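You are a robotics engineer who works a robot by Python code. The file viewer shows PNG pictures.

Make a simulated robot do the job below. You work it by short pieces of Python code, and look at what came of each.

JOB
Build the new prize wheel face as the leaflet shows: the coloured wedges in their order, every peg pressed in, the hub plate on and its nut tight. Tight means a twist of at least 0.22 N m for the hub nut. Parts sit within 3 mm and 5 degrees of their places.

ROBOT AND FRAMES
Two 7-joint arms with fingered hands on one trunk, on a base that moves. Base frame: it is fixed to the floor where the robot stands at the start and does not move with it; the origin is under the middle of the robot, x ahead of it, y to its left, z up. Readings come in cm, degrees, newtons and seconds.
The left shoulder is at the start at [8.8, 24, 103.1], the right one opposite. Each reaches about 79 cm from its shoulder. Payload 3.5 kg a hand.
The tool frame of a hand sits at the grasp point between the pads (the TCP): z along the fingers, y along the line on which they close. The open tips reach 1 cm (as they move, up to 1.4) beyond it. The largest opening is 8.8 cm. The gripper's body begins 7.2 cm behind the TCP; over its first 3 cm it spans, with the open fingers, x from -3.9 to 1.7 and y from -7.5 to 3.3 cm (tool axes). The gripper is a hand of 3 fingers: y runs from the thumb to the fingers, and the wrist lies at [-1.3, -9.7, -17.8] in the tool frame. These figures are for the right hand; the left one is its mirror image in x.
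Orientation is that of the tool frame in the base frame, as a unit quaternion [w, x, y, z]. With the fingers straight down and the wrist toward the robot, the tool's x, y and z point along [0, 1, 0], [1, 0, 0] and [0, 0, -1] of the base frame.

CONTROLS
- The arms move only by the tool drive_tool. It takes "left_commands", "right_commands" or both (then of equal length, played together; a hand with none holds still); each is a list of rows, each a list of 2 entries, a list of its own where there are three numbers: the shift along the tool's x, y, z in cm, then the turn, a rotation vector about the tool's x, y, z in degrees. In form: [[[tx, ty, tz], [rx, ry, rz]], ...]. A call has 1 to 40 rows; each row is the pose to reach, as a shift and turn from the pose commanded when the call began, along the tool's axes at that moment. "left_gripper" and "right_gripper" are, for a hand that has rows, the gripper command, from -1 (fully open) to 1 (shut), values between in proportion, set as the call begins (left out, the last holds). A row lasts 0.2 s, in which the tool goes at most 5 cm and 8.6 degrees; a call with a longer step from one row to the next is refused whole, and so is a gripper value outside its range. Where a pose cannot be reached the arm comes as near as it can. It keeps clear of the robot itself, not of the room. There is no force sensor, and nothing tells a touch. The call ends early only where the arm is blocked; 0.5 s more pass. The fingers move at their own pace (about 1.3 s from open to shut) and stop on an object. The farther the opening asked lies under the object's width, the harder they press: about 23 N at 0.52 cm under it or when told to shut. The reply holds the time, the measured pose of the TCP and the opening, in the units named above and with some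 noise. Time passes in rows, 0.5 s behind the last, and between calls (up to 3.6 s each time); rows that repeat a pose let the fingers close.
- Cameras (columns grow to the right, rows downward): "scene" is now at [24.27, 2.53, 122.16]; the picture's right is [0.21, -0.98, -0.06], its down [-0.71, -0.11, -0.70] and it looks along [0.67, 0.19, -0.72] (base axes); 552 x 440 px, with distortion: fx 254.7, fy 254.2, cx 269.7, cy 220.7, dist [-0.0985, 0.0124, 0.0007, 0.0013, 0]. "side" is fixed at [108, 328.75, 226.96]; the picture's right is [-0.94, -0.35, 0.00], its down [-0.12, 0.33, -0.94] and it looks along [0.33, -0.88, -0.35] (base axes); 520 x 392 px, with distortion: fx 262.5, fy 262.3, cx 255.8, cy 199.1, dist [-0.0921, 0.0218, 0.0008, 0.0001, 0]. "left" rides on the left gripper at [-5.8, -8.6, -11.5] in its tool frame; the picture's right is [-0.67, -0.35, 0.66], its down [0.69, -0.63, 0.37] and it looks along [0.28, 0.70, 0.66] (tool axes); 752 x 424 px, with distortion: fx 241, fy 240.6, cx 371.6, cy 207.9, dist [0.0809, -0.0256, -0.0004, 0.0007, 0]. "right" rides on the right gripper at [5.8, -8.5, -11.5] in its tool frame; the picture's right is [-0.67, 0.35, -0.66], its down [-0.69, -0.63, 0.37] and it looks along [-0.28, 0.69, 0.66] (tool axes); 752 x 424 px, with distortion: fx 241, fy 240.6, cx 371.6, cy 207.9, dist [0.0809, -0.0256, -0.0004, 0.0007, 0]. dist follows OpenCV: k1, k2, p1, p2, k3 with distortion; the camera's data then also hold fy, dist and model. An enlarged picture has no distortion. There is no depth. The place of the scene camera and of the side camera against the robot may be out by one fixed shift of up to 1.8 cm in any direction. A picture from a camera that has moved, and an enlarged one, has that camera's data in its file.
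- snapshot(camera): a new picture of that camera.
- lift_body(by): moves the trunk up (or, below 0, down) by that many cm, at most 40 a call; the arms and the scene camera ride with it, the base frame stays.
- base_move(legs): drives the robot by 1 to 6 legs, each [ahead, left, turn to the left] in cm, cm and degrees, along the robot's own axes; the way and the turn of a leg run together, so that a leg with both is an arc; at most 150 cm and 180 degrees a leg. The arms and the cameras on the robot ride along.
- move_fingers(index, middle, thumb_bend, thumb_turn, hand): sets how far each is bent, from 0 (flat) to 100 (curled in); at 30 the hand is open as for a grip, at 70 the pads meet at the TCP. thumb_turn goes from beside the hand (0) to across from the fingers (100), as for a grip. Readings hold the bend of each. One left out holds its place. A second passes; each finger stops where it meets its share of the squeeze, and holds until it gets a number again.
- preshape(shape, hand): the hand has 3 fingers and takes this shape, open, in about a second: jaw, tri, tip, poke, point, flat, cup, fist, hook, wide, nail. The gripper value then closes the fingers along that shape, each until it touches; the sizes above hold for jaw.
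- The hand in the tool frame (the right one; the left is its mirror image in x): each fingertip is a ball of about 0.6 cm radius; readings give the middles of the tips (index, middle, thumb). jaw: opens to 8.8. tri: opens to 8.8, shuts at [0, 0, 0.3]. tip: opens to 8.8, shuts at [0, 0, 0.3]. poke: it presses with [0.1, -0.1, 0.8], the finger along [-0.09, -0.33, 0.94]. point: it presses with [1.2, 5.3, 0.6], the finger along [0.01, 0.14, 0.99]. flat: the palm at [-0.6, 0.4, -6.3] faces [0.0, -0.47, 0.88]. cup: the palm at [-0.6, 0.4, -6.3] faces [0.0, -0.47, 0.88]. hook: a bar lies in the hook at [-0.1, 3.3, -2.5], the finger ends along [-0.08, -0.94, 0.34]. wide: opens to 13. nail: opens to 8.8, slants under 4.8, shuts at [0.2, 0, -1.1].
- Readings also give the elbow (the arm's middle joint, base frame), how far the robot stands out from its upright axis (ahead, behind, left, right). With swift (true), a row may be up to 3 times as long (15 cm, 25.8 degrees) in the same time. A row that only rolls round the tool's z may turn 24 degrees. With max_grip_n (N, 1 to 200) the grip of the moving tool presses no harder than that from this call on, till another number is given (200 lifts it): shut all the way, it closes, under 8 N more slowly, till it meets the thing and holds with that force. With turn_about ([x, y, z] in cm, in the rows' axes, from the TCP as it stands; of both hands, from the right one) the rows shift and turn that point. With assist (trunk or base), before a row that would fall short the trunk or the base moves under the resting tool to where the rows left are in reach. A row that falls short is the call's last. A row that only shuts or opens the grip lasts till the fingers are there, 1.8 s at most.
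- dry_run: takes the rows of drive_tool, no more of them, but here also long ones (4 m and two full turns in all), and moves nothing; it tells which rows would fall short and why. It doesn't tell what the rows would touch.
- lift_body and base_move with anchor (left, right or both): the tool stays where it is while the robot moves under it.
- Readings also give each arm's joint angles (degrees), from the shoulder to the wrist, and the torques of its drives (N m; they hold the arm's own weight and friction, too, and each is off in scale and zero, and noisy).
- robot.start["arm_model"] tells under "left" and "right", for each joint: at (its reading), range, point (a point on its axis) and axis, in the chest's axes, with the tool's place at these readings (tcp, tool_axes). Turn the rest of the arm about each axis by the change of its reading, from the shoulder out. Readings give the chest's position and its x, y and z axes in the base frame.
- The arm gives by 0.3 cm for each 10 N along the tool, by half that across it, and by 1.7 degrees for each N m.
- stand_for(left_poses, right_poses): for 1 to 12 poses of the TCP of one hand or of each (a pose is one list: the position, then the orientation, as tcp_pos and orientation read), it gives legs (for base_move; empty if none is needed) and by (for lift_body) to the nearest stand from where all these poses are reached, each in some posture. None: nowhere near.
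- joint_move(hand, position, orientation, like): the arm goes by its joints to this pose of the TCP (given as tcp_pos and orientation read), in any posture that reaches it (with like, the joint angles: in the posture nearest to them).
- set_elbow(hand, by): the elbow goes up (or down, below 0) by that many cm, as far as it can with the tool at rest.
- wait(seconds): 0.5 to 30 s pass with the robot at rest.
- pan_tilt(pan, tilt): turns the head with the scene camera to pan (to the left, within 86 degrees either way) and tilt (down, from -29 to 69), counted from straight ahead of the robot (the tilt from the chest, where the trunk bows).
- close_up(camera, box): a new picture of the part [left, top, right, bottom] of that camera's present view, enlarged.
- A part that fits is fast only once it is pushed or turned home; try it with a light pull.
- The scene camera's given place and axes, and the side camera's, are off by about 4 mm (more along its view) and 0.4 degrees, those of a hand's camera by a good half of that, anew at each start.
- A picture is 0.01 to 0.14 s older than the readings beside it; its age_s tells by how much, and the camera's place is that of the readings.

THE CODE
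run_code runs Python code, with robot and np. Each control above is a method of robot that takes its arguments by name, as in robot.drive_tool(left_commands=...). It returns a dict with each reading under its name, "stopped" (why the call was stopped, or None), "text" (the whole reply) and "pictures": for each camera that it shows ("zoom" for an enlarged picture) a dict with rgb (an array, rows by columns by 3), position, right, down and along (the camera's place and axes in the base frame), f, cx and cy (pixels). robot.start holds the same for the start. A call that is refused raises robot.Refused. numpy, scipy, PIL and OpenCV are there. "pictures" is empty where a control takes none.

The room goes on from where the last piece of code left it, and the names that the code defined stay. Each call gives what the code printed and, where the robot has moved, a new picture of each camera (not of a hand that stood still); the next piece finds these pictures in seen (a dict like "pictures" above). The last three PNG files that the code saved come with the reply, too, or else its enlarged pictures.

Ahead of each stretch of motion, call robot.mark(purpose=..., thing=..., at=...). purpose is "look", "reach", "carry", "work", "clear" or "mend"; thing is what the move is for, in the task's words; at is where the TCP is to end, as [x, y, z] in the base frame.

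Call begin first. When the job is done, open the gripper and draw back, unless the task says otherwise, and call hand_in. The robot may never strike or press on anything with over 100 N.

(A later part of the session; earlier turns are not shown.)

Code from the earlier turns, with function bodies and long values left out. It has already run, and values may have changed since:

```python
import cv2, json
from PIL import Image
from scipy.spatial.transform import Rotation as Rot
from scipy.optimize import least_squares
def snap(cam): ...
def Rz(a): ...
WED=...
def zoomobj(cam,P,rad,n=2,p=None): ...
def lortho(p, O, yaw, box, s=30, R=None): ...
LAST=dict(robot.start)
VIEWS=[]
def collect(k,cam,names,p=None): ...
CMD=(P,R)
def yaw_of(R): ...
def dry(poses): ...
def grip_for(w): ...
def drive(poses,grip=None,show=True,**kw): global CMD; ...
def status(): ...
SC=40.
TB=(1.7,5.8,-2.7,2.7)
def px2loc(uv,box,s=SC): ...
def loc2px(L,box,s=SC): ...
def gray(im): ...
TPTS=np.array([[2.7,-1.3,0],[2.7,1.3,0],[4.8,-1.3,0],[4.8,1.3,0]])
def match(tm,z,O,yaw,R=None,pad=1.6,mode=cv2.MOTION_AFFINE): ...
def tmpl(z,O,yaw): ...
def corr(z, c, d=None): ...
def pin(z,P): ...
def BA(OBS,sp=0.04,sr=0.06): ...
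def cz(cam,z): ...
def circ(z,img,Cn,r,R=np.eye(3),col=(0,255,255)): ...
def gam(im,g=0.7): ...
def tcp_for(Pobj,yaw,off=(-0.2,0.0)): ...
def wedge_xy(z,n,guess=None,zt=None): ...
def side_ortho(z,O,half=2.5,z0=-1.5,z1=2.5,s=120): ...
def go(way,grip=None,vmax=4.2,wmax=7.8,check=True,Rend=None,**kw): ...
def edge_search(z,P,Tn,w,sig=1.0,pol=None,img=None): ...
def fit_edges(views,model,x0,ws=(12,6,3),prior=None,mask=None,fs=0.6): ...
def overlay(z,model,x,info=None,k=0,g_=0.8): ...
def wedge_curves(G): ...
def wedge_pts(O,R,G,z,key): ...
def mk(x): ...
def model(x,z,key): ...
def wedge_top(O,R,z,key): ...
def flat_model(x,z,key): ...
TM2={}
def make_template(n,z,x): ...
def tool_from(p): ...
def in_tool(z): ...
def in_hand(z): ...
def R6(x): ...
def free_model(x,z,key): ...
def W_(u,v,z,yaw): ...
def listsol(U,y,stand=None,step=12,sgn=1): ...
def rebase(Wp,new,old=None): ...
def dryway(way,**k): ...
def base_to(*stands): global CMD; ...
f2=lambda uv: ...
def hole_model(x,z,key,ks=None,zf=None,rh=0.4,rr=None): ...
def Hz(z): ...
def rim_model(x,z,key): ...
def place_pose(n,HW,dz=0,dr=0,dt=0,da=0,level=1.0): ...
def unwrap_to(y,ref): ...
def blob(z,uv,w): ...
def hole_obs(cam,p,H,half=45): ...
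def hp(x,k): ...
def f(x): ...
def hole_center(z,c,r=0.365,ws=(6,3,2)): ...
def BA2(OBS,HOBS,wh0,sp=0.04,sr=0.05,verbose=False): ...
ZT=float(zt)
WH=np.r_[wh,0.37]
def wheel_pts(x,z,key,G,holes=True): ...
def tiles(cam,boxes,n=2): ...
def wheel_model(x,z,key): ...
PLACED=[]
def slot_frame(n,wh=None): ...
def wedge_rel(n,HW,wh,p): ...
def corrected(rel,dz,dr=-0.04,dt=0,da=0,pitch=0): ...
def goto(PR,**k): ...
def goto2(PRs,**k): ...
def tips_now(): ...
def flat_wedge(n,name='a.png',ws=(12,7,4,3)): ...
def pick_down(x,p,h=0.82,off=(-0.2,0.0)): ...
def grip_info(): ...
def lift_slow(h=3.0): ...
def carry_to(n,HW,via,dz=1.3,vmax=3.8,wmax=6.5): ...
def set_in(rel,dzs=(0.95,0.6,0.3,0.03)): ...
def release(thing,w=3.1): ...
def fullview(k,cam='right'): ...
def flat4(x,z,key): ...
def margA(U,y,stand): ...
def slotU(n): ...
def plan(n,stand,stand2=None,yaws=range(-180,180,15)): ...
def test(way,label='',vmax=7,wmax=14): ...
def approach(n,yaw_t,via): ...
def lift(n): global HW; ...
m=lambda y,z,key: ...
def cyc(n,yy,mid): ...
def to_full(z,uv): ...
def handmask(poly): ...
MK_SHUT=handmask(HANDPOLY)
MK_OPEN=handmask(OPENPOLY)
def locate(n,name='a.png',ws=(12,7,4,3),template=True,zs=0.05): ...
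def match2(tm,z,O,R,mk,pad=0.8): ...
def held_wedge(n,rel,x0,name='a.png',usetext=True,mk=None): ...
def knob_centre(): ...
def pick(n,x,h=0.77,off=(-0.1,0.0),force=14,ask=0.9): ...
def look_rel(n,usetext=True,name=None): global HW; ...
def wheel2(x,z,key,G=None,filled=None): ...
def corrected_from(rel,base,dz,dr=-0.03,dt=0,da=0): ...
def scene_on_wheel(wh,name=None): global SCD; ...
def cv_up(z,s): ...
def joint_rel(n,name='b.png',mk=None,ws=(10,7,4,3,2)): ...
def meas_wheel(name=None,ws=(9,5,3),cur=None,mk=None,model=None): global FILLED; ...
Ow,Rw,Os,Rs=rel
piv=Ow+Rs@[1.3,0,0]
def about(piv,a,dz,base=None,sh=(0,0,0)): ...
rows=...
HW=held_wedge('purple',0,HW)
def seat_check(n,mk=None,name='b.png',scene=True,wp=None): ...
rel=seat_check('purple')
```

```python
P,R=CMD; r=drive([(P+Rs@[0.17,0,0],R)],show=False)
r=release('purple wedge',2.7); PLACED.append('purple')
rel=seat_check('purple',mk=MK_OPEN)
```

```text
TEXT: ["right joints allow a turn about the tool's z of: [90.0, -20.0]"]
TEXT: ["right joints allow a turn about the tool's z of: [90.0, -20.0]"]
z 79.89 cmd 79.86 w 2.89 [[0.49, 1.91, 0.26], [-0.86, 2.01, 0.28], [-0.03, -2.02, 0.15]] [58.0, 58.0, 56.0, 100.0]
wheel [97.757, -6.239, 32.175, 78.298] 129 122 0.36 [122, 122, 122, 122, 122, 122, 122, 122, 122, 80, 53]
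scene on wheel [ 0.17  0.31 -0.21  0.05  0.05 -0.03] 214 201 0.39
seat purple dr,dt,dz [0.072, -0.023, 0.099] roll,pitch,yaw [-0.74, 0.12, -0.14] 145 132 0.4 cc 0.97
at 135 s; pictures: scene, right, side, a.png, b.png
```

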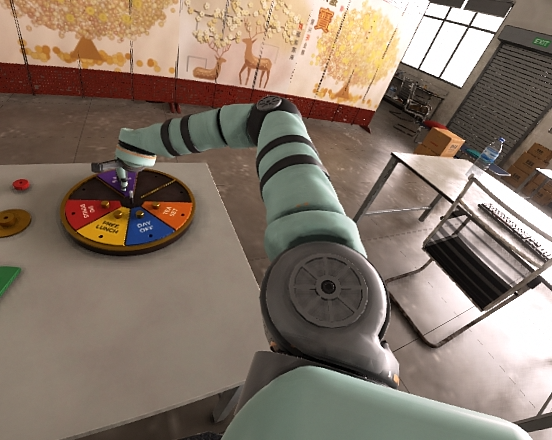

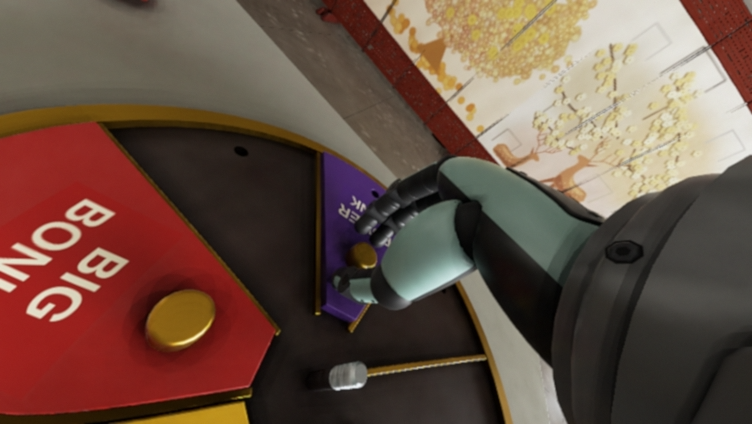

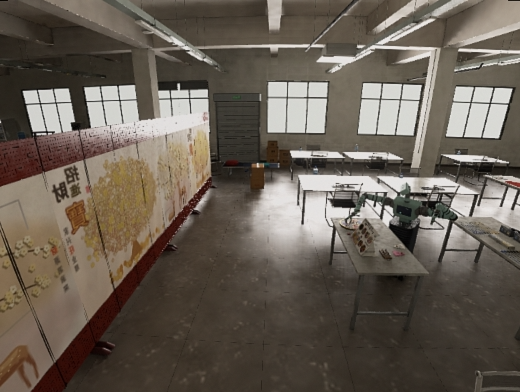

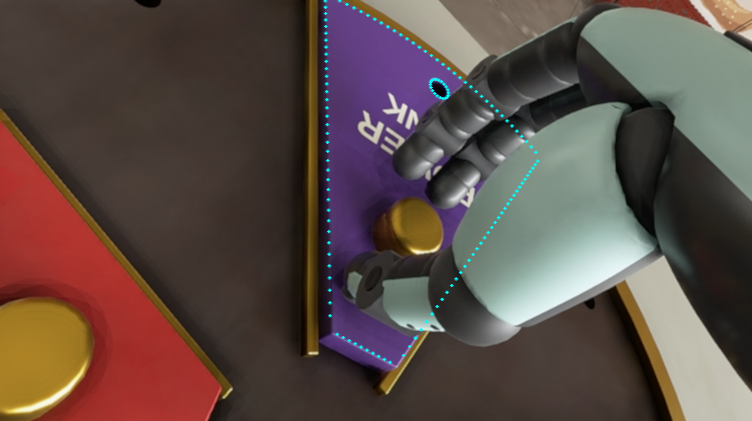

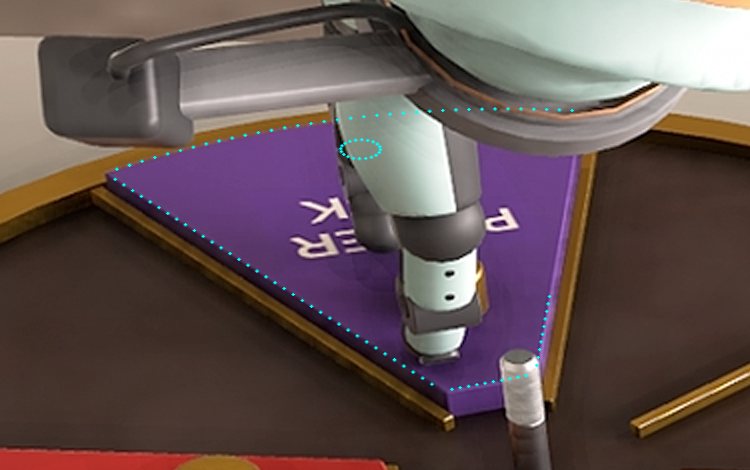

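```python
WED['green']=(67.2,13.2,17.8)
def approach(n,yaw_t,via,up=4.0):
    g=tcp_for(WED[n],yaw_t+18,(0,0)); robot.mark(purpose='reach',thing=n+' wedge',at=[float(g[0]),float(g[1]),77.9])
    P=CMD[0]; y=yaw_of(CMD[1])
    return go([(P[0],P[1],P[2]+up,y)]+via+[(*g,84,yaw_t+18),(*g,80.8,yaw_t+18)],grip=grip_for(3.1))
r=approach('green',-12,[W_(84,-24,86,-2)],up=4.5)
x,z=locate('green',ws=(22,12,7,4,3),template=False,zs=0.02)
zz=cz('right',[v[3] for v in VIEWS if v[:3]==(0,'right','green')][0]); xg,info=fit_edges([zz],flat4,[*WED['green'],ZT],ws=(16,10,6,4,3),prior=lambda y:[(y[3]-ZT)/0.05]); print(xg,info['n'],info['inl'])
zz2=cz('scene',[v[3] for v in VIEWS if v[:3]==(2,'scene','green')][0]); xg2,info=fit_edges([zz2],flat4,[67.0,13.6,17.8,76.9],ws=(24,16,10,6,4,3),prior=lambda y:[(y[3]-76.9)/0.3]); print(xg2,info['n'],info['inl'])
Image.fromarray(overlay(zz2,flat4,xg2)).save('b.png')
```

```text
TEXT: ["right joints allow a turn about the tool's z of: [80.0, -100.0]"]
meas-cmd [ 0.14  0.15 -0.07] [-0.01  0.16  0.08]
t 138.3 tcp [67.34 13.35 80.73] uv [68.17 -8.11] yaw(base) 6.1 w 3.07 base [ 16.65 -43.24  45.  ] elbow [ 65. -33. 110.] chest z 103.99 
 q [114.2, 37.7, -103.5, 86.0, -138.3, 106.2, -82.7] tq [17.3, 2.8, 6.06, -2.06, -0.2, -0.07, 0.11] 
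 tips [[0.55, 2.09, 0.3], [-0.9, 2.11, 0.25], [-0.04, -2.13, 0.23]] [56.0, 56.0, 56.0, 100.0]
green [67.43 12.79 16.82 77.04] 86 80 0.42
[67.18 12.82 16.76 77.09] 103 99
[65.59 12.46 20.15 78.61] 50 45
at 138 s; pictures: scene, right, side, a.png, b.png
```

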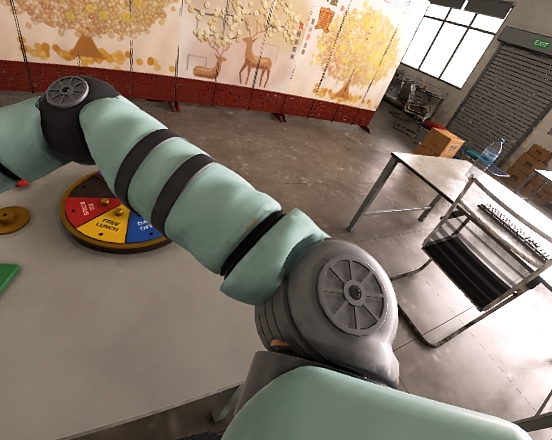

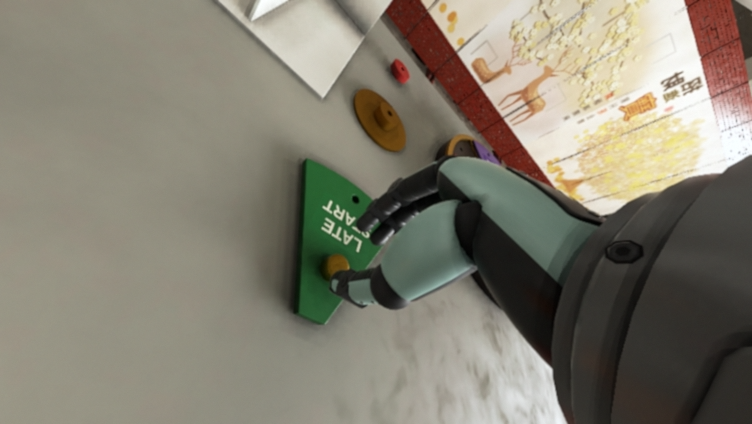

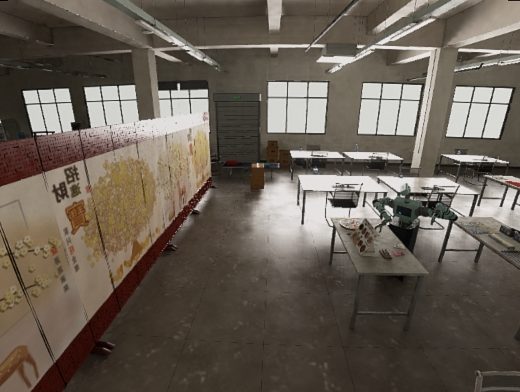

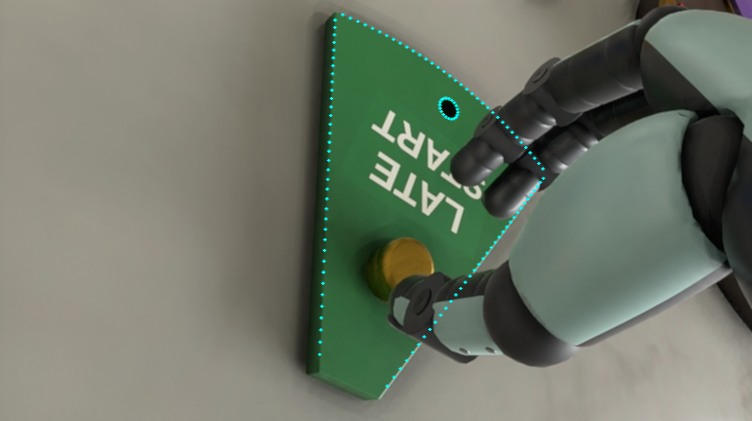

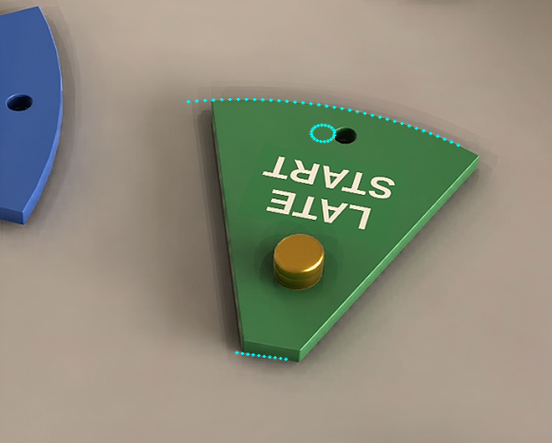

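```python
def tmpl_masked(z,O,yaw,mk):
    box=(TB[0]-1,TB[1]+1,TB[2]-1,TB[3]+1); R=Rz(yaw)
    raw=lortho(z,O,0,box,SC,R).astype(np.float32).mean(2); H,W=raw.shape
    vv,uu=np.mgrid[0:H,0:W]; uv=pin(z,px2loc(np.c_[uu.ravel(),vv.ravel()],box)@R.T+O)
    m=mk(z,uv).reshape(H,W).astype(np.float32)
    im=(raw-cv2.GaussianBlur(raw*m,(0,0),10)/(cv2.GaussianBlur(m,(0,0),10)+1e-3))*m
    return im[40:-40,40:-40].copy()
TM2['green']=tmpl_masked(z,np.array([x[0],x[1],x[3]]),x[2],MK_OPEN)
def pick(n,x,h=0.78,off=(0.0,0.0),force=14,ask=0.85):
    Pt,Rt=tool_from(snap('right')); y=yaw_of(CMD[1]); g=tcp_for(x,y,off)
    tgt=CMD[0]+np.array([g[0],g[1],x[3]+h])-Pt
    alt=CMD[0][2]+77.11+h-LAST['right_tcp_pos'][2]; print('z by sight',tgt[2].round(2),'by readings',round(alt,2)); tgt[2]=0.6*tgt[2]+0.4*alt
    go([(tgt[0],tgt[1],tgt[2]+1.7,y),(*tgt,y)],vmax=1.3,check=False,show=False); grip_info()
    x2,z2=locate(n,ws=(14,8,4,3),template=False,zs=0.02); Pt,Rt=tool_from(snap('right')); k=Rt.T@(np.array([x2[0],x2[1],x2[3]])-Pt); print('knob in tool',k)
    if abs(k[0]-off[0])>0.15:
        drive([(CMD[0]+CMD[1]@[k[0]-off[0],0,0],CMD[1])],show=False); x2,z2=locate(n,ws=(14,8,4,3),template=False,zs=0.02); Pt,Rt=tool_from(snap('right')); print('knob in tool',Rt.T@(np.array([x2[0],x2[1],x2[3]])-Pt))
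    drive([CMD],grip=grip_for(ask),max_grip_n=force,show=False); grip_info(); knob_centre()
    if LAST['right_grip_width']>1.55:
        P,R=CMD; drive([(P+[0,0,0.18],R)]*3,show=False); grip_info(); knob_centre()
    if LAST['right_grip_width']>1.55 or LAST['right_grip_width']<0.6: print('grip doubtful, not lifting'); return False
    ok=lift(n); knob_centre(); return ok
if pick('green',x): HW=held_wedge('green',0,HW)
```

```text
z by sight 77.82 by readings 77.96
TEXT: ["right joints allow a turn about the tool's z of: [80.0, -100.0]"]
z 77.94 cmd 77.87 w 3.07 [[0.55, 2.09, 0.3], [-0.9, 2.11, 0.25], [-0.04, -2.13, 0.23]] [56.0, 56.0, 56.0, 100.0]
green [67.09 12.91 16.69 77.29] 81 65 0.44
knob in tool [ 0.05 -0.34  0.46]
TEXT: ["right joints allow a turn about the tool's z of: [80.0, -100.0]"]
z 77.97 cmd 77.87 w 1.34 [[0.46, 1.14, 0.31], [-0.89, 1.14, 0.17], [0.02, -1.15, 0.17]] [65.0, 67.0, 64.0, 100.0]
   grip centre [-0.21  0.08] r 1.25 angles [ 57. 123. -79.]
TEXT: ["right joints allow a turn about the tool's z of: [80.0, -100.0]"]
z 80.92 cmd 80.87 w 1.24 [[0.66, 1.22, 0.24], [-0.89, 1.04, 0.17], [0.02, -1.15, 0.17]] [64.0, 67.0, 65.0, 100.0]
   grip centre [0.   0.13] r 1.28 angles [ 59. 134. -89.]
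text [ 0.33  0.05 -0.82 15.33 -2.15  2.74] 0.993 [False  True False  True]
held [ 0.27  0.04 -0.81 15.15 -1.97  2.72] 98 90 0.4
at 142 s; pictures: scene, right, side, a.png
```

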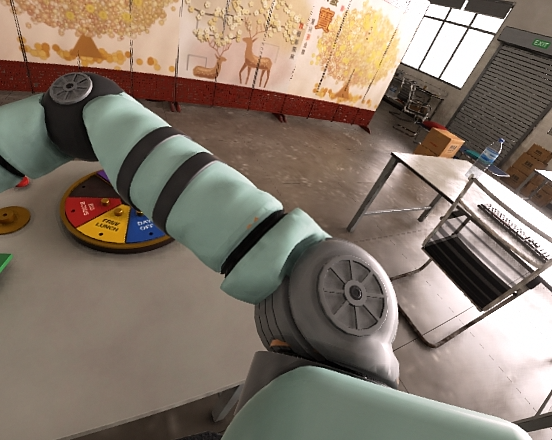

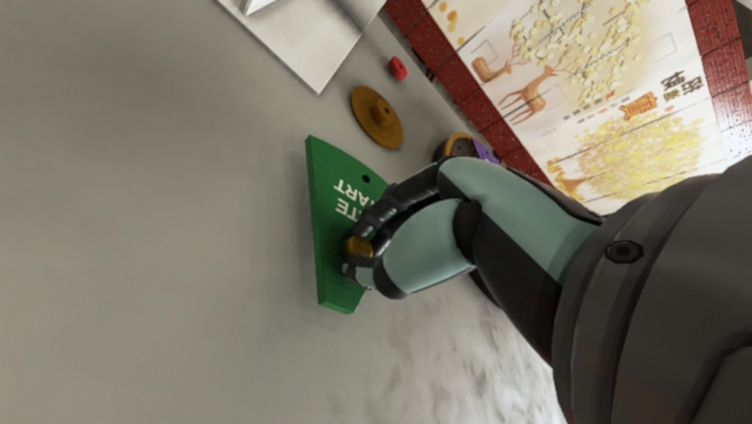

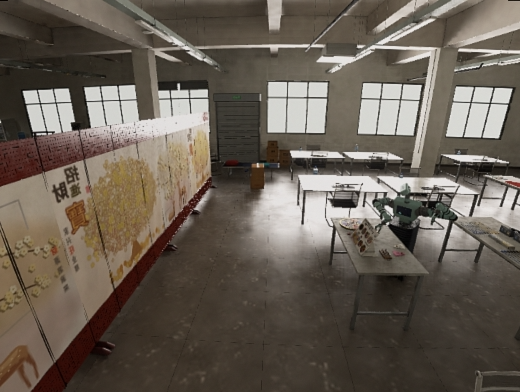

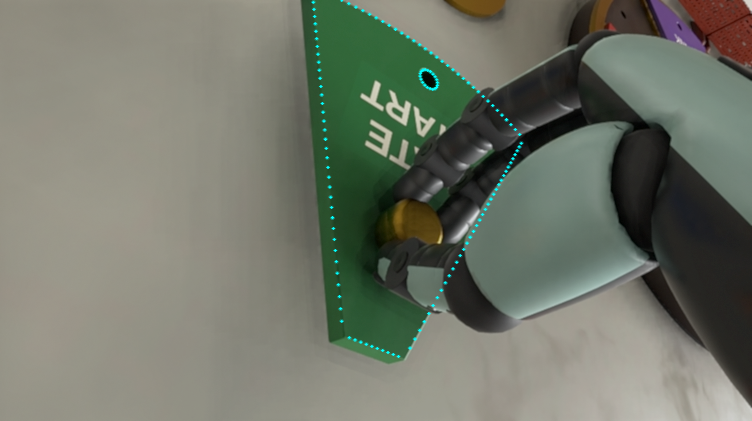

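```python
WH[:2]=[97.76,-6.28]
y=yaw_of(CMD[1])-18; Us,as_=slotU('green')
r=carry_to('green',HW,[W_(71,-11,84.5,y-6),W_(81,-24,86,y-40),W_(Us[0]-1.5,Us[1]+2.5,85.8,as_-15+4)],vmax=3.3,wmax=5.5); knob_centre()
HOVER=True; HW=held_wedge('green',0,HW); rel=joint_rel('green',ws=(7,4,3,2))
```

```text
TEXT: ["right joints allow a turn about the tool's z of: [40.0, -130.0]"]
meas-cmd [ 0.1  -0.08  0.12] [-0.12 -0.06  0.32]
t 146.5 tcp [101.16 -11.55  81.3 ] uv [ 92.64 -42.24] yaw(base) -72.7 w 1.21 base [ 16.65 -43.24  45.  ] elbow [ 71. -51. 110.] chest z 104.07 
 q [104.2, 71.4, -113.5, 63.1, -127.0, 118.8, -74.9] tq [15.53, 2.59, 4.57, -3.21, -0.23, 0.06, 0.13] 
 tips [[0.46, 1.21, 0.31], [-0.89, 1.04, 0.17], [0.02, -1.15, 0.17]] [64.0, 67.0, 64.0, 100.0]
   grip centre [-0.08  0.09] r 1.24 angles [ 64. 130. -85.]
text [ 0.26  0.02 -0.82 12.24 -3.29  4.79] 0.995 [False  True False  True]
held [ 0.19  0.01 -0.78 12.1  -3.39  4.94] 106 92 0.45
wheel [97.739, -6.283, 32.273, 78.4] 168 135 0.55 [135, 135, 135, 135, 135, 135, 135, 134, 116, 98, 98]
wedge in pocket: dr,dt,dz [-0.029, 0.012, 1.42] roll,pitch,yaw [-0.92, 2.29, -2.75]
scene on wheel [ 0.2   0.36 -0.3   0.03  0.01 -0.03] 178 168 0.3
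joint [ 0.01  0.04  0.06 -0.13  0.14  0.07] 214 188 0.51
joint: dr,dt,dz [-0.055, 0.037, 1.483] roll,pitch,yaw [-1.1, 2.25, -2.68]
at 147 s; pictures: scene, right, side, b.png, a.png
```

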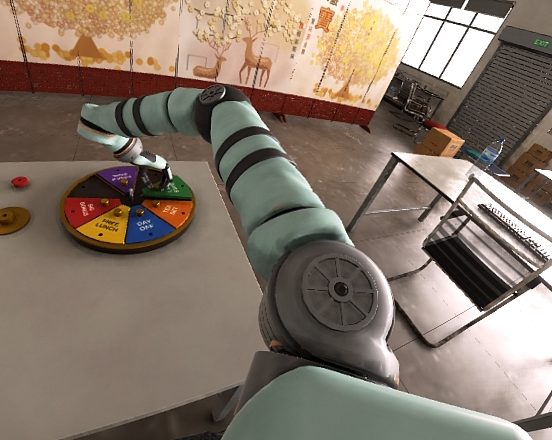

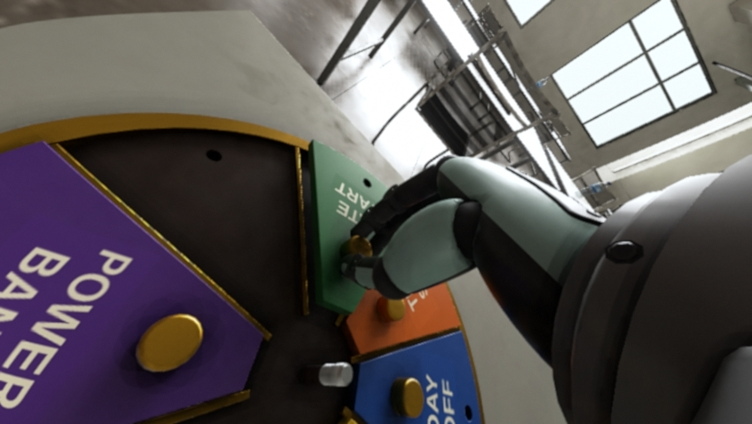

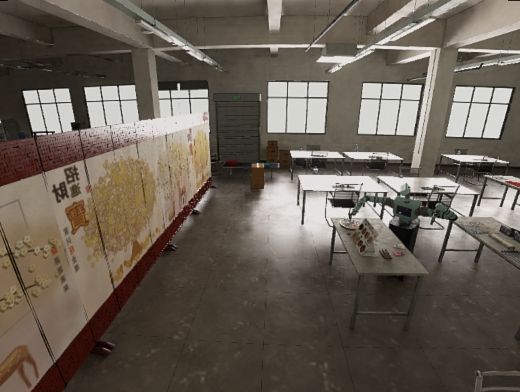

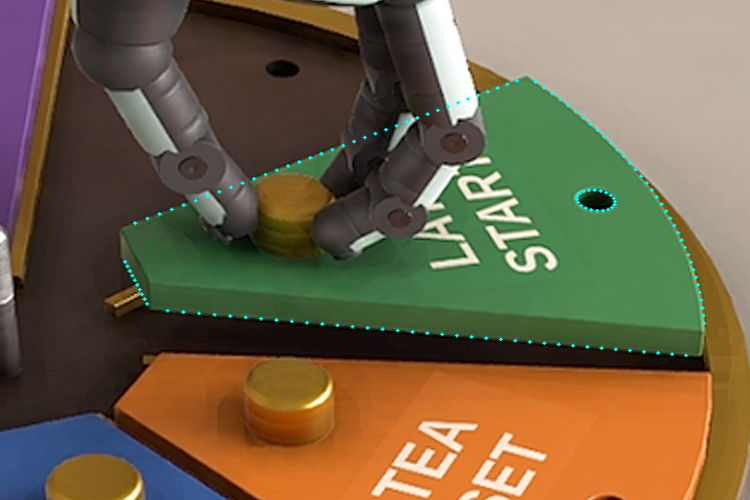

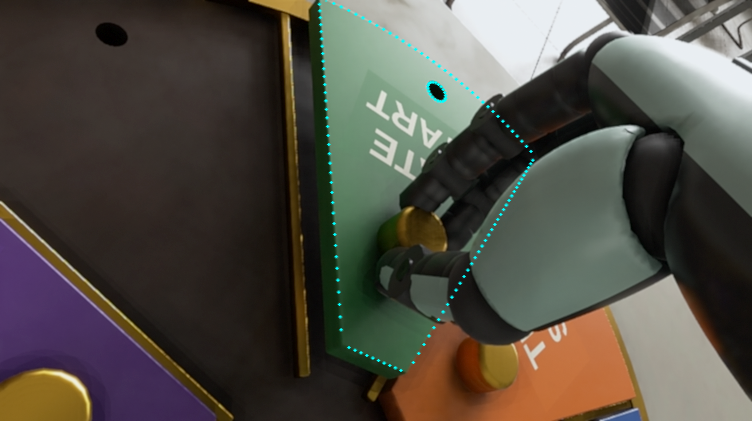

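```python
r=set_in(rel,(1.3,0.95,0.62,0.35,0.08)); print(np.array(LAST['right_tcp_pos'])-CMD[0]); knob_centre()
HOVER=False; HW=held_wedge('green',0,HW); rel=seat_check('green')
```

```text
TEXT: ["right joints allow a turn about the tool's z of: [40.0, -130.0]"]
[ 0.01 -0.15  0.27]
   grip centre [-0.08  0.09] r 1.24 angles [ 64. 130. -85.]
text [ 0.28  0.03 -0.79 12.48 -5.73  4.78] 0.995 [False  True False  True]
held [ 0.18  0.03 -0.7  12.34 -5.93  4.93] 106 98 0.42
code88:21: RuntimeWarning: invalid value encountered in arccos
  t=an+sg*np.arccos(0.39/d); P.append(c+np.c_[0*hs+0.39*np.cos(t),0*hs+0.39*np.sin(t),hs]); Tn.append(np.tile([0,0,1.],(10,1)))
wheel [97.789, -6.227, 32.207, 78.318] 114 98 0.46 [98, 98, 98, 98, 98, 98, 98, 98, 84, 84, 83]
scene on wheel [ 0.13  0.31 -0.22  0.05  0.01 -0.01] 168 157 0.27
seat green dr,dt,dz [-0.054, -0.072, 0.352] roll,pitch,yaw [-1.88, 0.7, -0.14] 222 209 0.44 cc 0.99
at 148 s; pictures: scene, right, side, a.png, b.png
```

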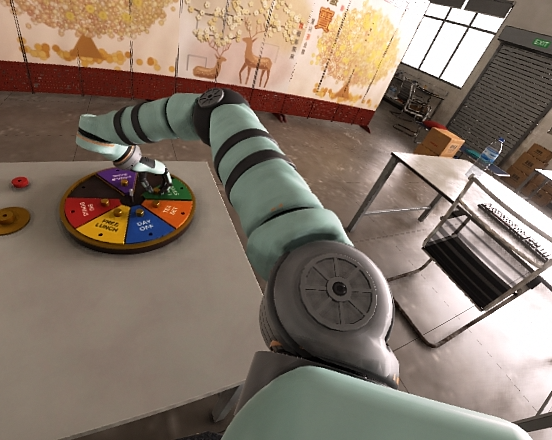

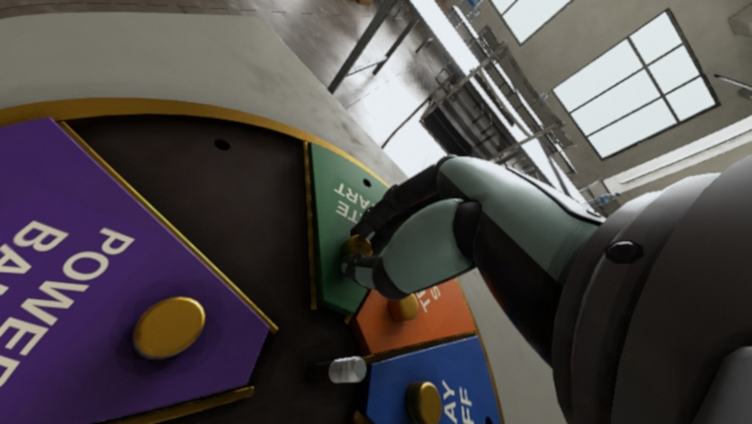

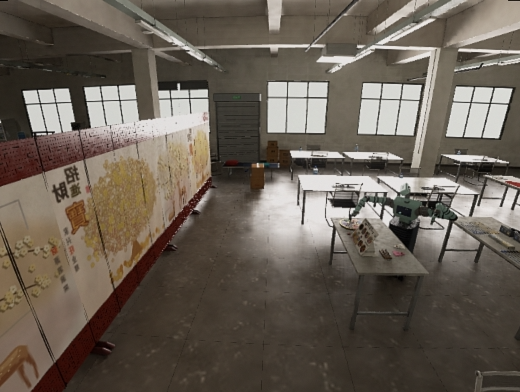

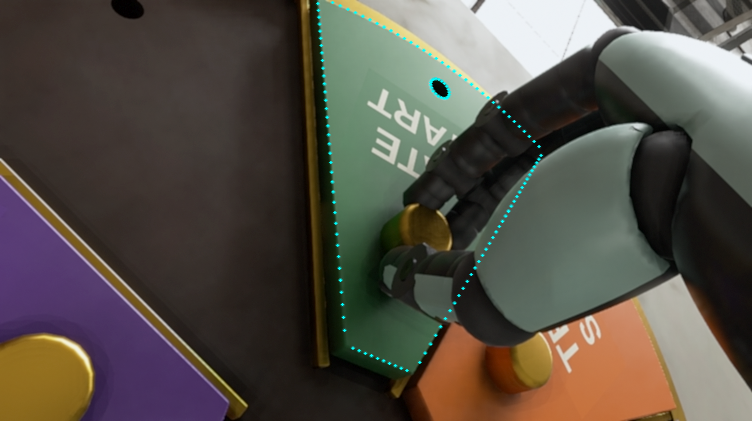

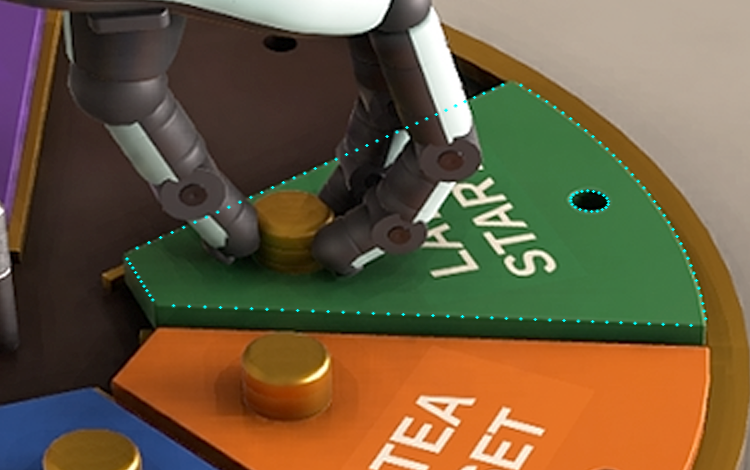

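```python
robot.mark(purpose='work',thing='green wedge',at=[float(v) for v in CMD[0]])
Ow,Rw,Os,Rs=rel; P,R=CMD
def sh(dr,dt,dz,base=None):
    P,R=base or CMD; return P+Rs@[dr,dt,dz],R
r=drive([sh(0.02,0.08,0.18),sh(0.05,0.2,0.14),sh(0.06,0.2,0.03),sh(0.05,0.12,-0.04)],show=False); print(np.array(LAST['right_tcp_pos'])-CMD[0]); knob_centre()
rel=seat_check('green')
```

```text
TEXT: ["right joints allow a turn about the tool's z of: [40.0, -130.0]"]
[-0.01 -0.01  0.12]
   grip centre [-0.08  0.09] r 1.24 angles [ 64. 130. -85.]
wheel [97.65, -6.241, 32.209, 78.344] 101 95 0.37 [95, 95, 95, 95, 95, 95, 89, 35, 35, 33, 29]
scene on wheel [ 0.28  0.32 -0.24  0.04  0.02 -0.01] 166 159 0.28
seat green dr,dt,dz [-0.061, 0.013, 0.097] roll,pitch,yaw [-0.04, 0.0, -0.14] 220 197 0.47 cc 1.0
at 149 s; pictures: scene, side, a.png, b.png
```

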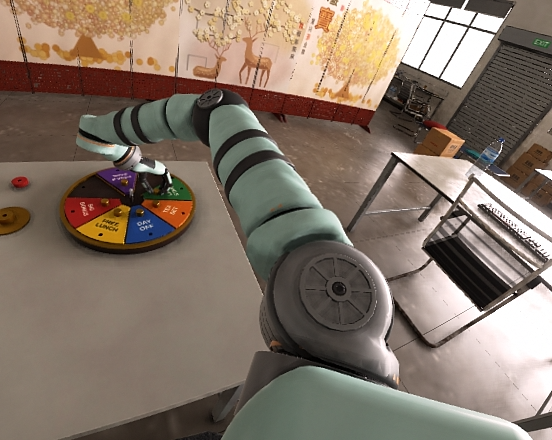

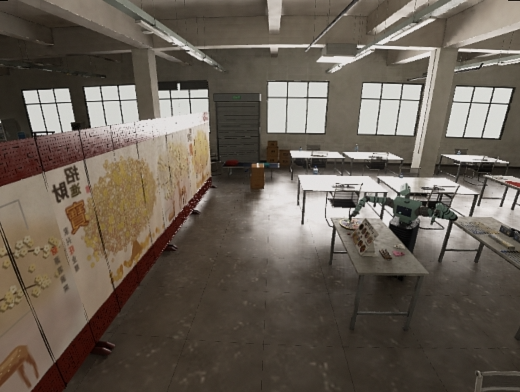

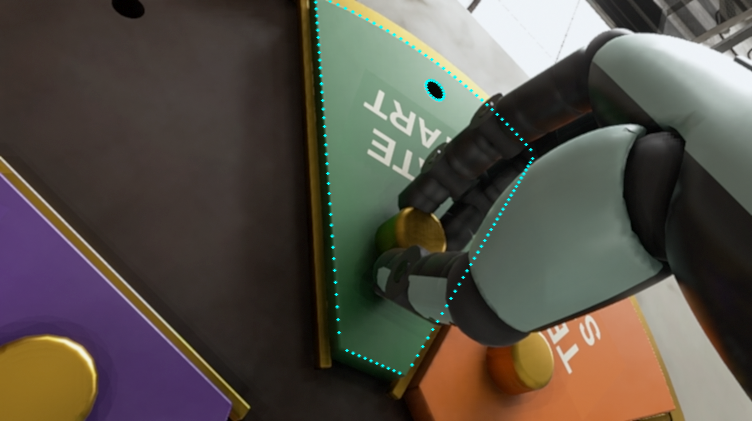

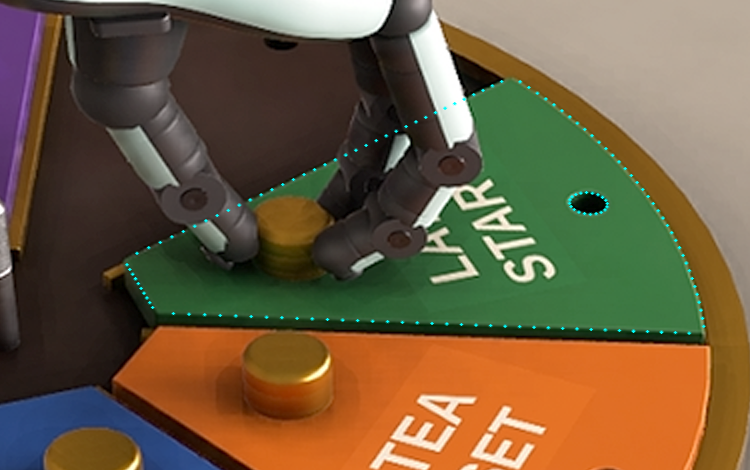

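```python
r=release('green wedge',2.7); PLACED.append('green')
P=CMD[0]; y=yaw_of(CMD[1]); up=(P[0],P[1],P[2]+4.5,y)
pre=[up,W_(78,-30,86,-45),W_(58,-19.5,85.5,18)]
SL=(16.6,-4.3,45)
for yy in (20,28):
    test(pre+[rebase(w,SL) for w in cyc('white',yy,(76,-4))],'white %d'%yy)
for yy in (-22,):
    test(pre+[rebase(w,SL) for w in cyc('pink',yy,(76,-4))],'pink %d'%yy)
```

```text
TEXT: ["right joints allow a turn about the tool's z of: [40.0, -130.0]"]
z 79.83 cmd 79.73 w 2.81 [[0.59, 2.03, 0.31], [-1.0, 1.97, 0.32], [-0.03, -2.12, 0.24]] [57.0, 58.0, 56.0, 100.0]
white 20 22 every row is in reach 
white 28 22 every row is in reach 
pink -22 28 every row is in reach
at 150 s; pictures: scene, right, side
```

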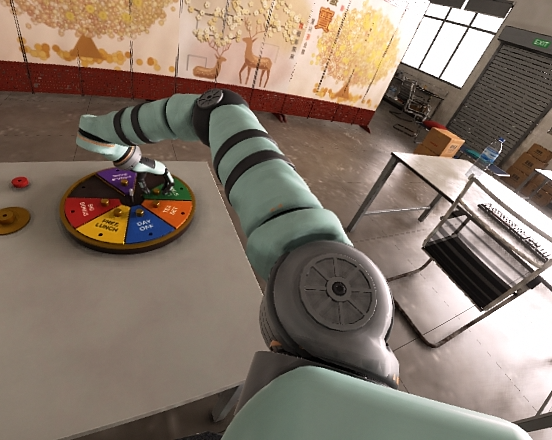

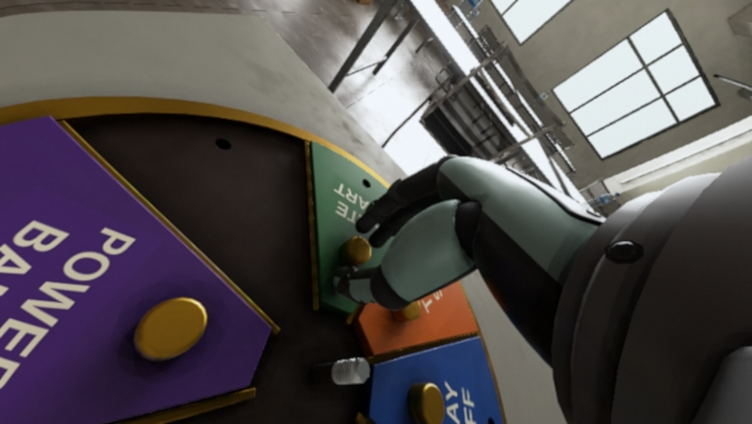

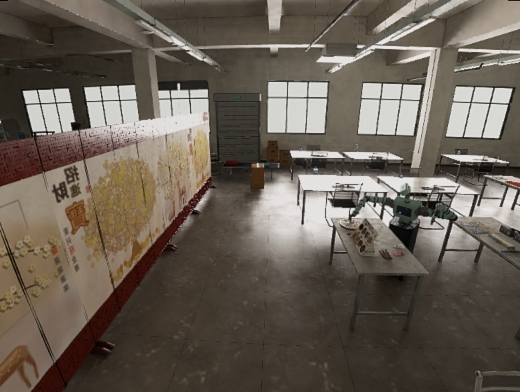

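```python
robot.mark(purpose='reach',thing='white wedge',at=[47.1,35.4,77.9])
r=go(pre,grip=grip_for(3.1),show=False)
r=base_to(SL)
x,z=locate('white',ws=(16,10,6,4,3),template=True,zs=0.02)
g=tcp_for(WED['white'],42,(0,0))
r=go([(*g,83,42),(*g,80.8,42)],vmax=3)
x,z=locate('white',name='b.png',template=False,zs=0.02)
```

```text
TEXT: ["right joints allow a turn about the tool's z of: [290.0, -80.0]"]
[] cmd [49.2  36.01 85.5 ] meas-cmd [-0.16  0.11 -0.04] base [16.59 -4.53 45.  ] w 2.9
white [  47.07   35.93 -162.77   77.26] 124 119 0.39
TEXT: ["right joints allow a turn about the tool's z of: [290.0, -90.0]"]
meas-cmd [ 0.08 -0.    0.05] [-0.01  0.26 -0.05]
t 157.5 tcp [47.15 35.93 80.85] uv [55.95 19.6 ] yaw(base) 41.9 w 2.9 base [16.59 -4.54 45.  ] elbow [ 68.  -0. 114.] chest z 104.14 
 q [117.8, 49.9, -107.0, 134.0, -154.6, 102.0, -75.1] tq [12.98, 1.74, 5.25, -0.48, -0.15, -0.01, 0.11] 
 tips [[0.5, 2.09, 0.35], [-1.0, 2.05, 0.26], [-0.01, -2.29, 0.31]] [56.0, 56.0, 57.0, 100.0]
white [  46.95   35.98 -162.7    77.1 ] 90 89 0.33
at 158 s; pictures: scene, right, left, side, a.png, b.png
```

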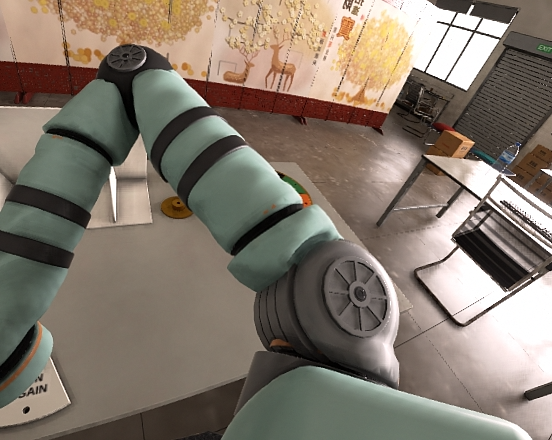

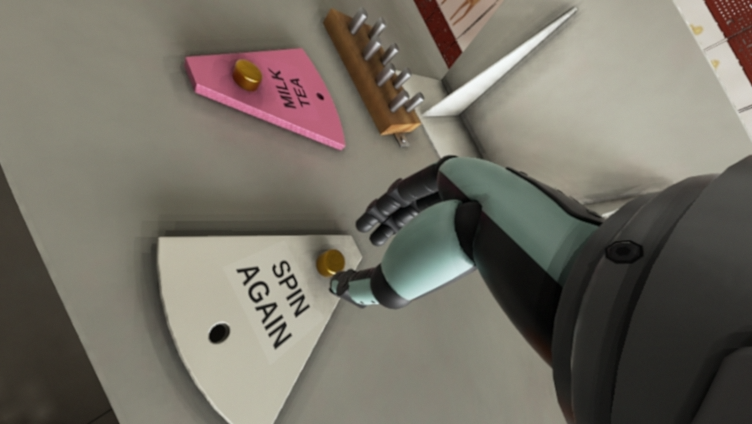

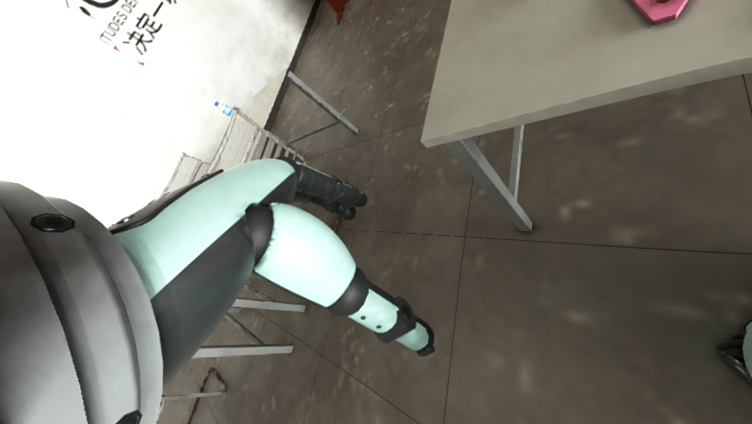

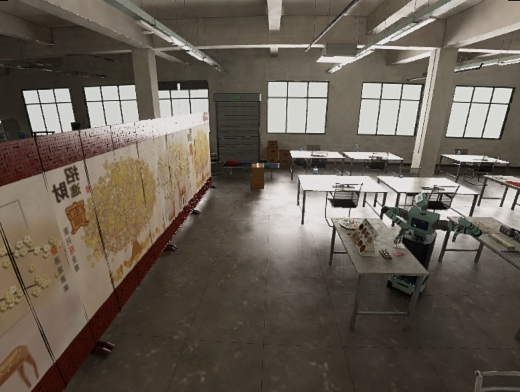

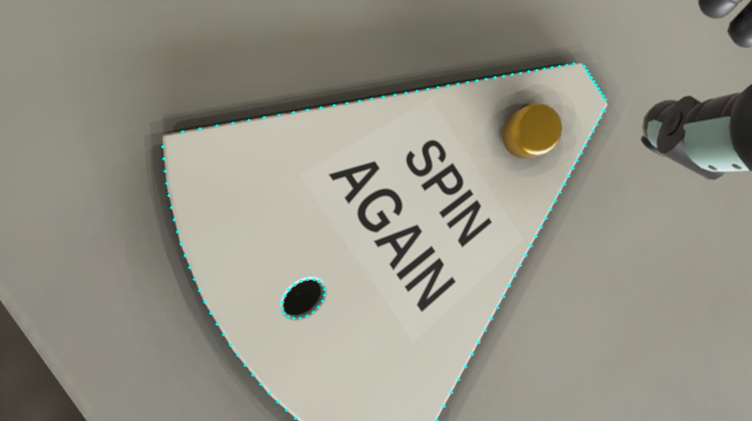

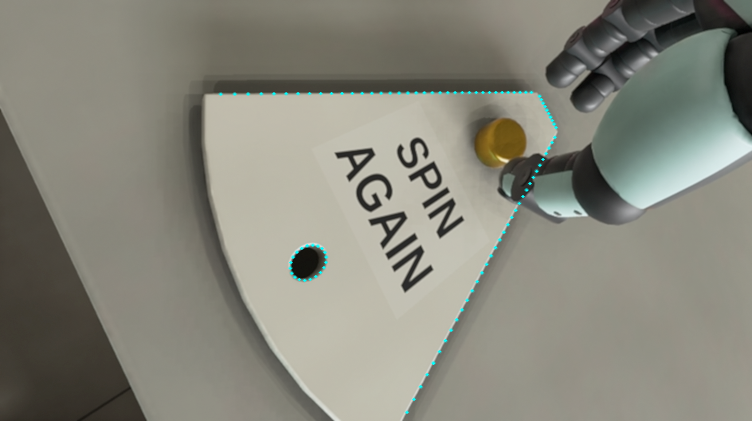

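```python
a=collect(10,'right',['pegs','pink'])
if pick('white',x,off=(0.03,0)): HW=held_wedge('white',0,HW)
```

```text
z by sight 77.92 by readings 77.84
TEXT: ["right joints allow a turn about the tool's z of: [290.0, -20.0]"]
z 77.83 cmd 77.89 w 2.9 [[0.5, 2.09, 0.35], [-1.0, 2.05, 0.26], [-0.01, -2.29, 0.31]] [56.0, 56.0, 57.0, 100.0]
white [  47.13   35.9  -162.55   77.29] 67 66 0.3
knob in tool [-0.05  0.03  0.74]
TEXT: ["right joints allow a turn about the tool's z of: [290.0, -20.0]"]
z 77.8 cmd 77.89 w 1.32 [[0.48, 1.11, 0.3], [-0.88, 1.14, 0.2], [0.01, -1.11, 0.16]] [66.0, 66.0, 65.0, 100.0]
   grip centre [-0.22  0.1 ] r 1.23 angles [ 55. 122. -79.]
TEXT: ["right joints allow a turn about the tool's z of: [290.0, -90.0]"]
z 80.85 cmd 80.89 w 1.24 [[0.48, 1.11, 0.3], [-0.87, 1.21, 0.32], [0.01, -1.11, 0.16]] [66.0, 66.0, 65.0, 100.0]
   grip centre [-0.27  0.11] r 1.25 angles [ 53. 118. -77.]
text [  0.08  -0.17  -0.69 156.08  -1.65  -0.41] 0.998 [ True  True  True  True]
held [  0.08  -0.19  -0.7  156.13  -1.53  -0.74] 82 77 0.36
at 161 s; pictures: scene, right, side, a.png
```

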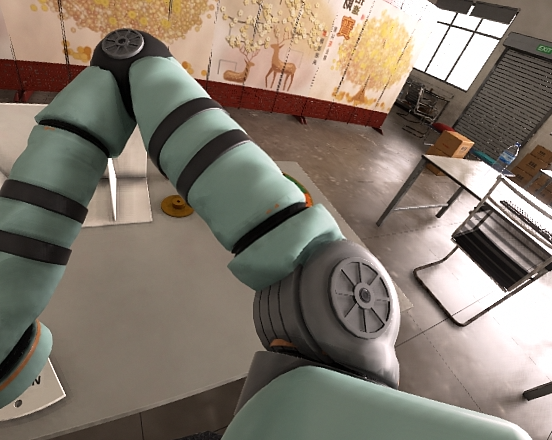

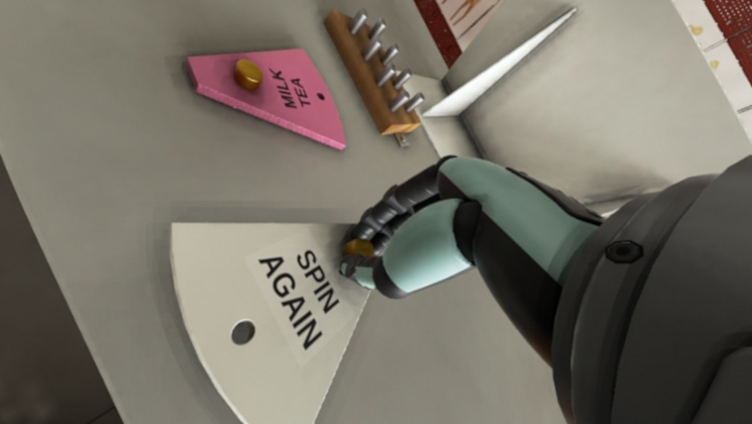

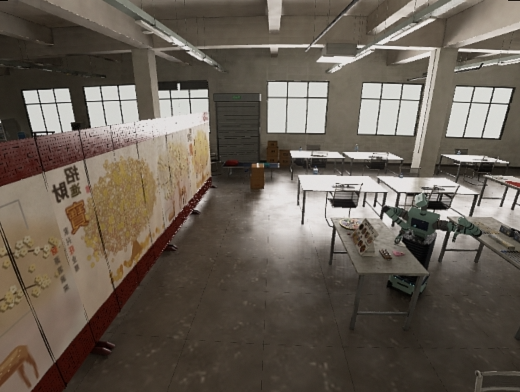

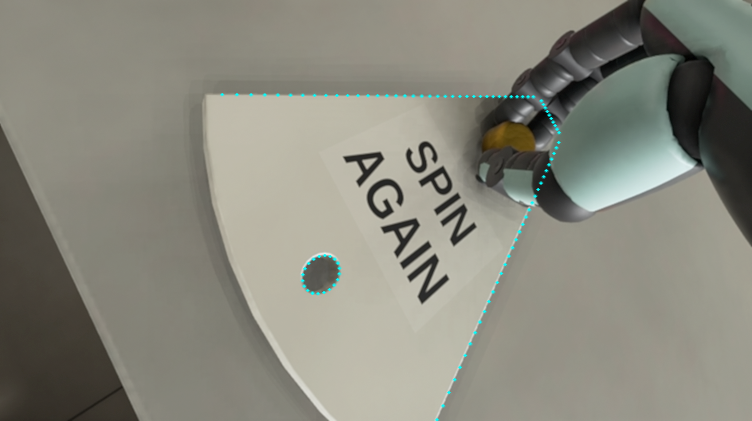

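```python
y=yaw_of(CMD[1])-18; Us,as_=slotU('white')
r=carry_to('white',HW,[W_(61,17,84.5,y-7),W_(73,-2,86,-35),W_(80.5,-21,86,-72),W_(Us[0]-2,Us[1]+0.5,85.5,-93)],vmax=3.6,wmax=5.8); knob_centre()
HOVER=True; HW=held_wedge('white',0,HW); wh,p=meas_wheel('b.png',cur='white'); rel=wedge_rel('white',HW,wh,p)
```

```text
TEXT: ["right joints allow a turn about the tool's z of: [30.0, -90.0]"]
meas-cmd [0.02 0.02 0.07] [-0.21  0.06 -0.17]
t 167.6 tcp [99.36  0.14 81.17] uv [ 94.54 -30.57] yaw(base) -79.1 w 1.23 base [16.59 -4.53 45.  ] elbow [ 68. -26. 111.] chest z 104.22 
 q [98.9, 98.0, -122.8, 61.5, -115.4, 95.1, -84.1] tq [7.87, 2.17, 4.03, -4.21, -0.21, -0.03, 0.13] 
 tips [[0.47, 1.01, 0.3], [-1.03, 1.21, 0.15], [0.01, -1.11, 0.16]] [67.0, 66.0, 65.0, 100.0]
   grip centre [-0.42  0.09] r 1.28 angles [ 46. 119. -71.]
text [  0.09  -0.23  -0.69 156.55  -3.45  -1.44] 0.991 [ True  True  True  True]
held [  0.12  -0.23  -0.7  156.6   -3.42  -1.63] 82 78 0.3
wheel [97.742, -6.285, 32.166, 78.25] 113 110 0.26 [110, 110, 110, 110, 110, 110, 110, 110, 107, 84, 82]
wedge in pocket: dr,dt,dz [-0.136, 0.013, 1.402] roll,pitch,yaw [1.49, 1.78, 0.29]
at 168 s; pictures: scene, right, side, a.png, b.png
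```

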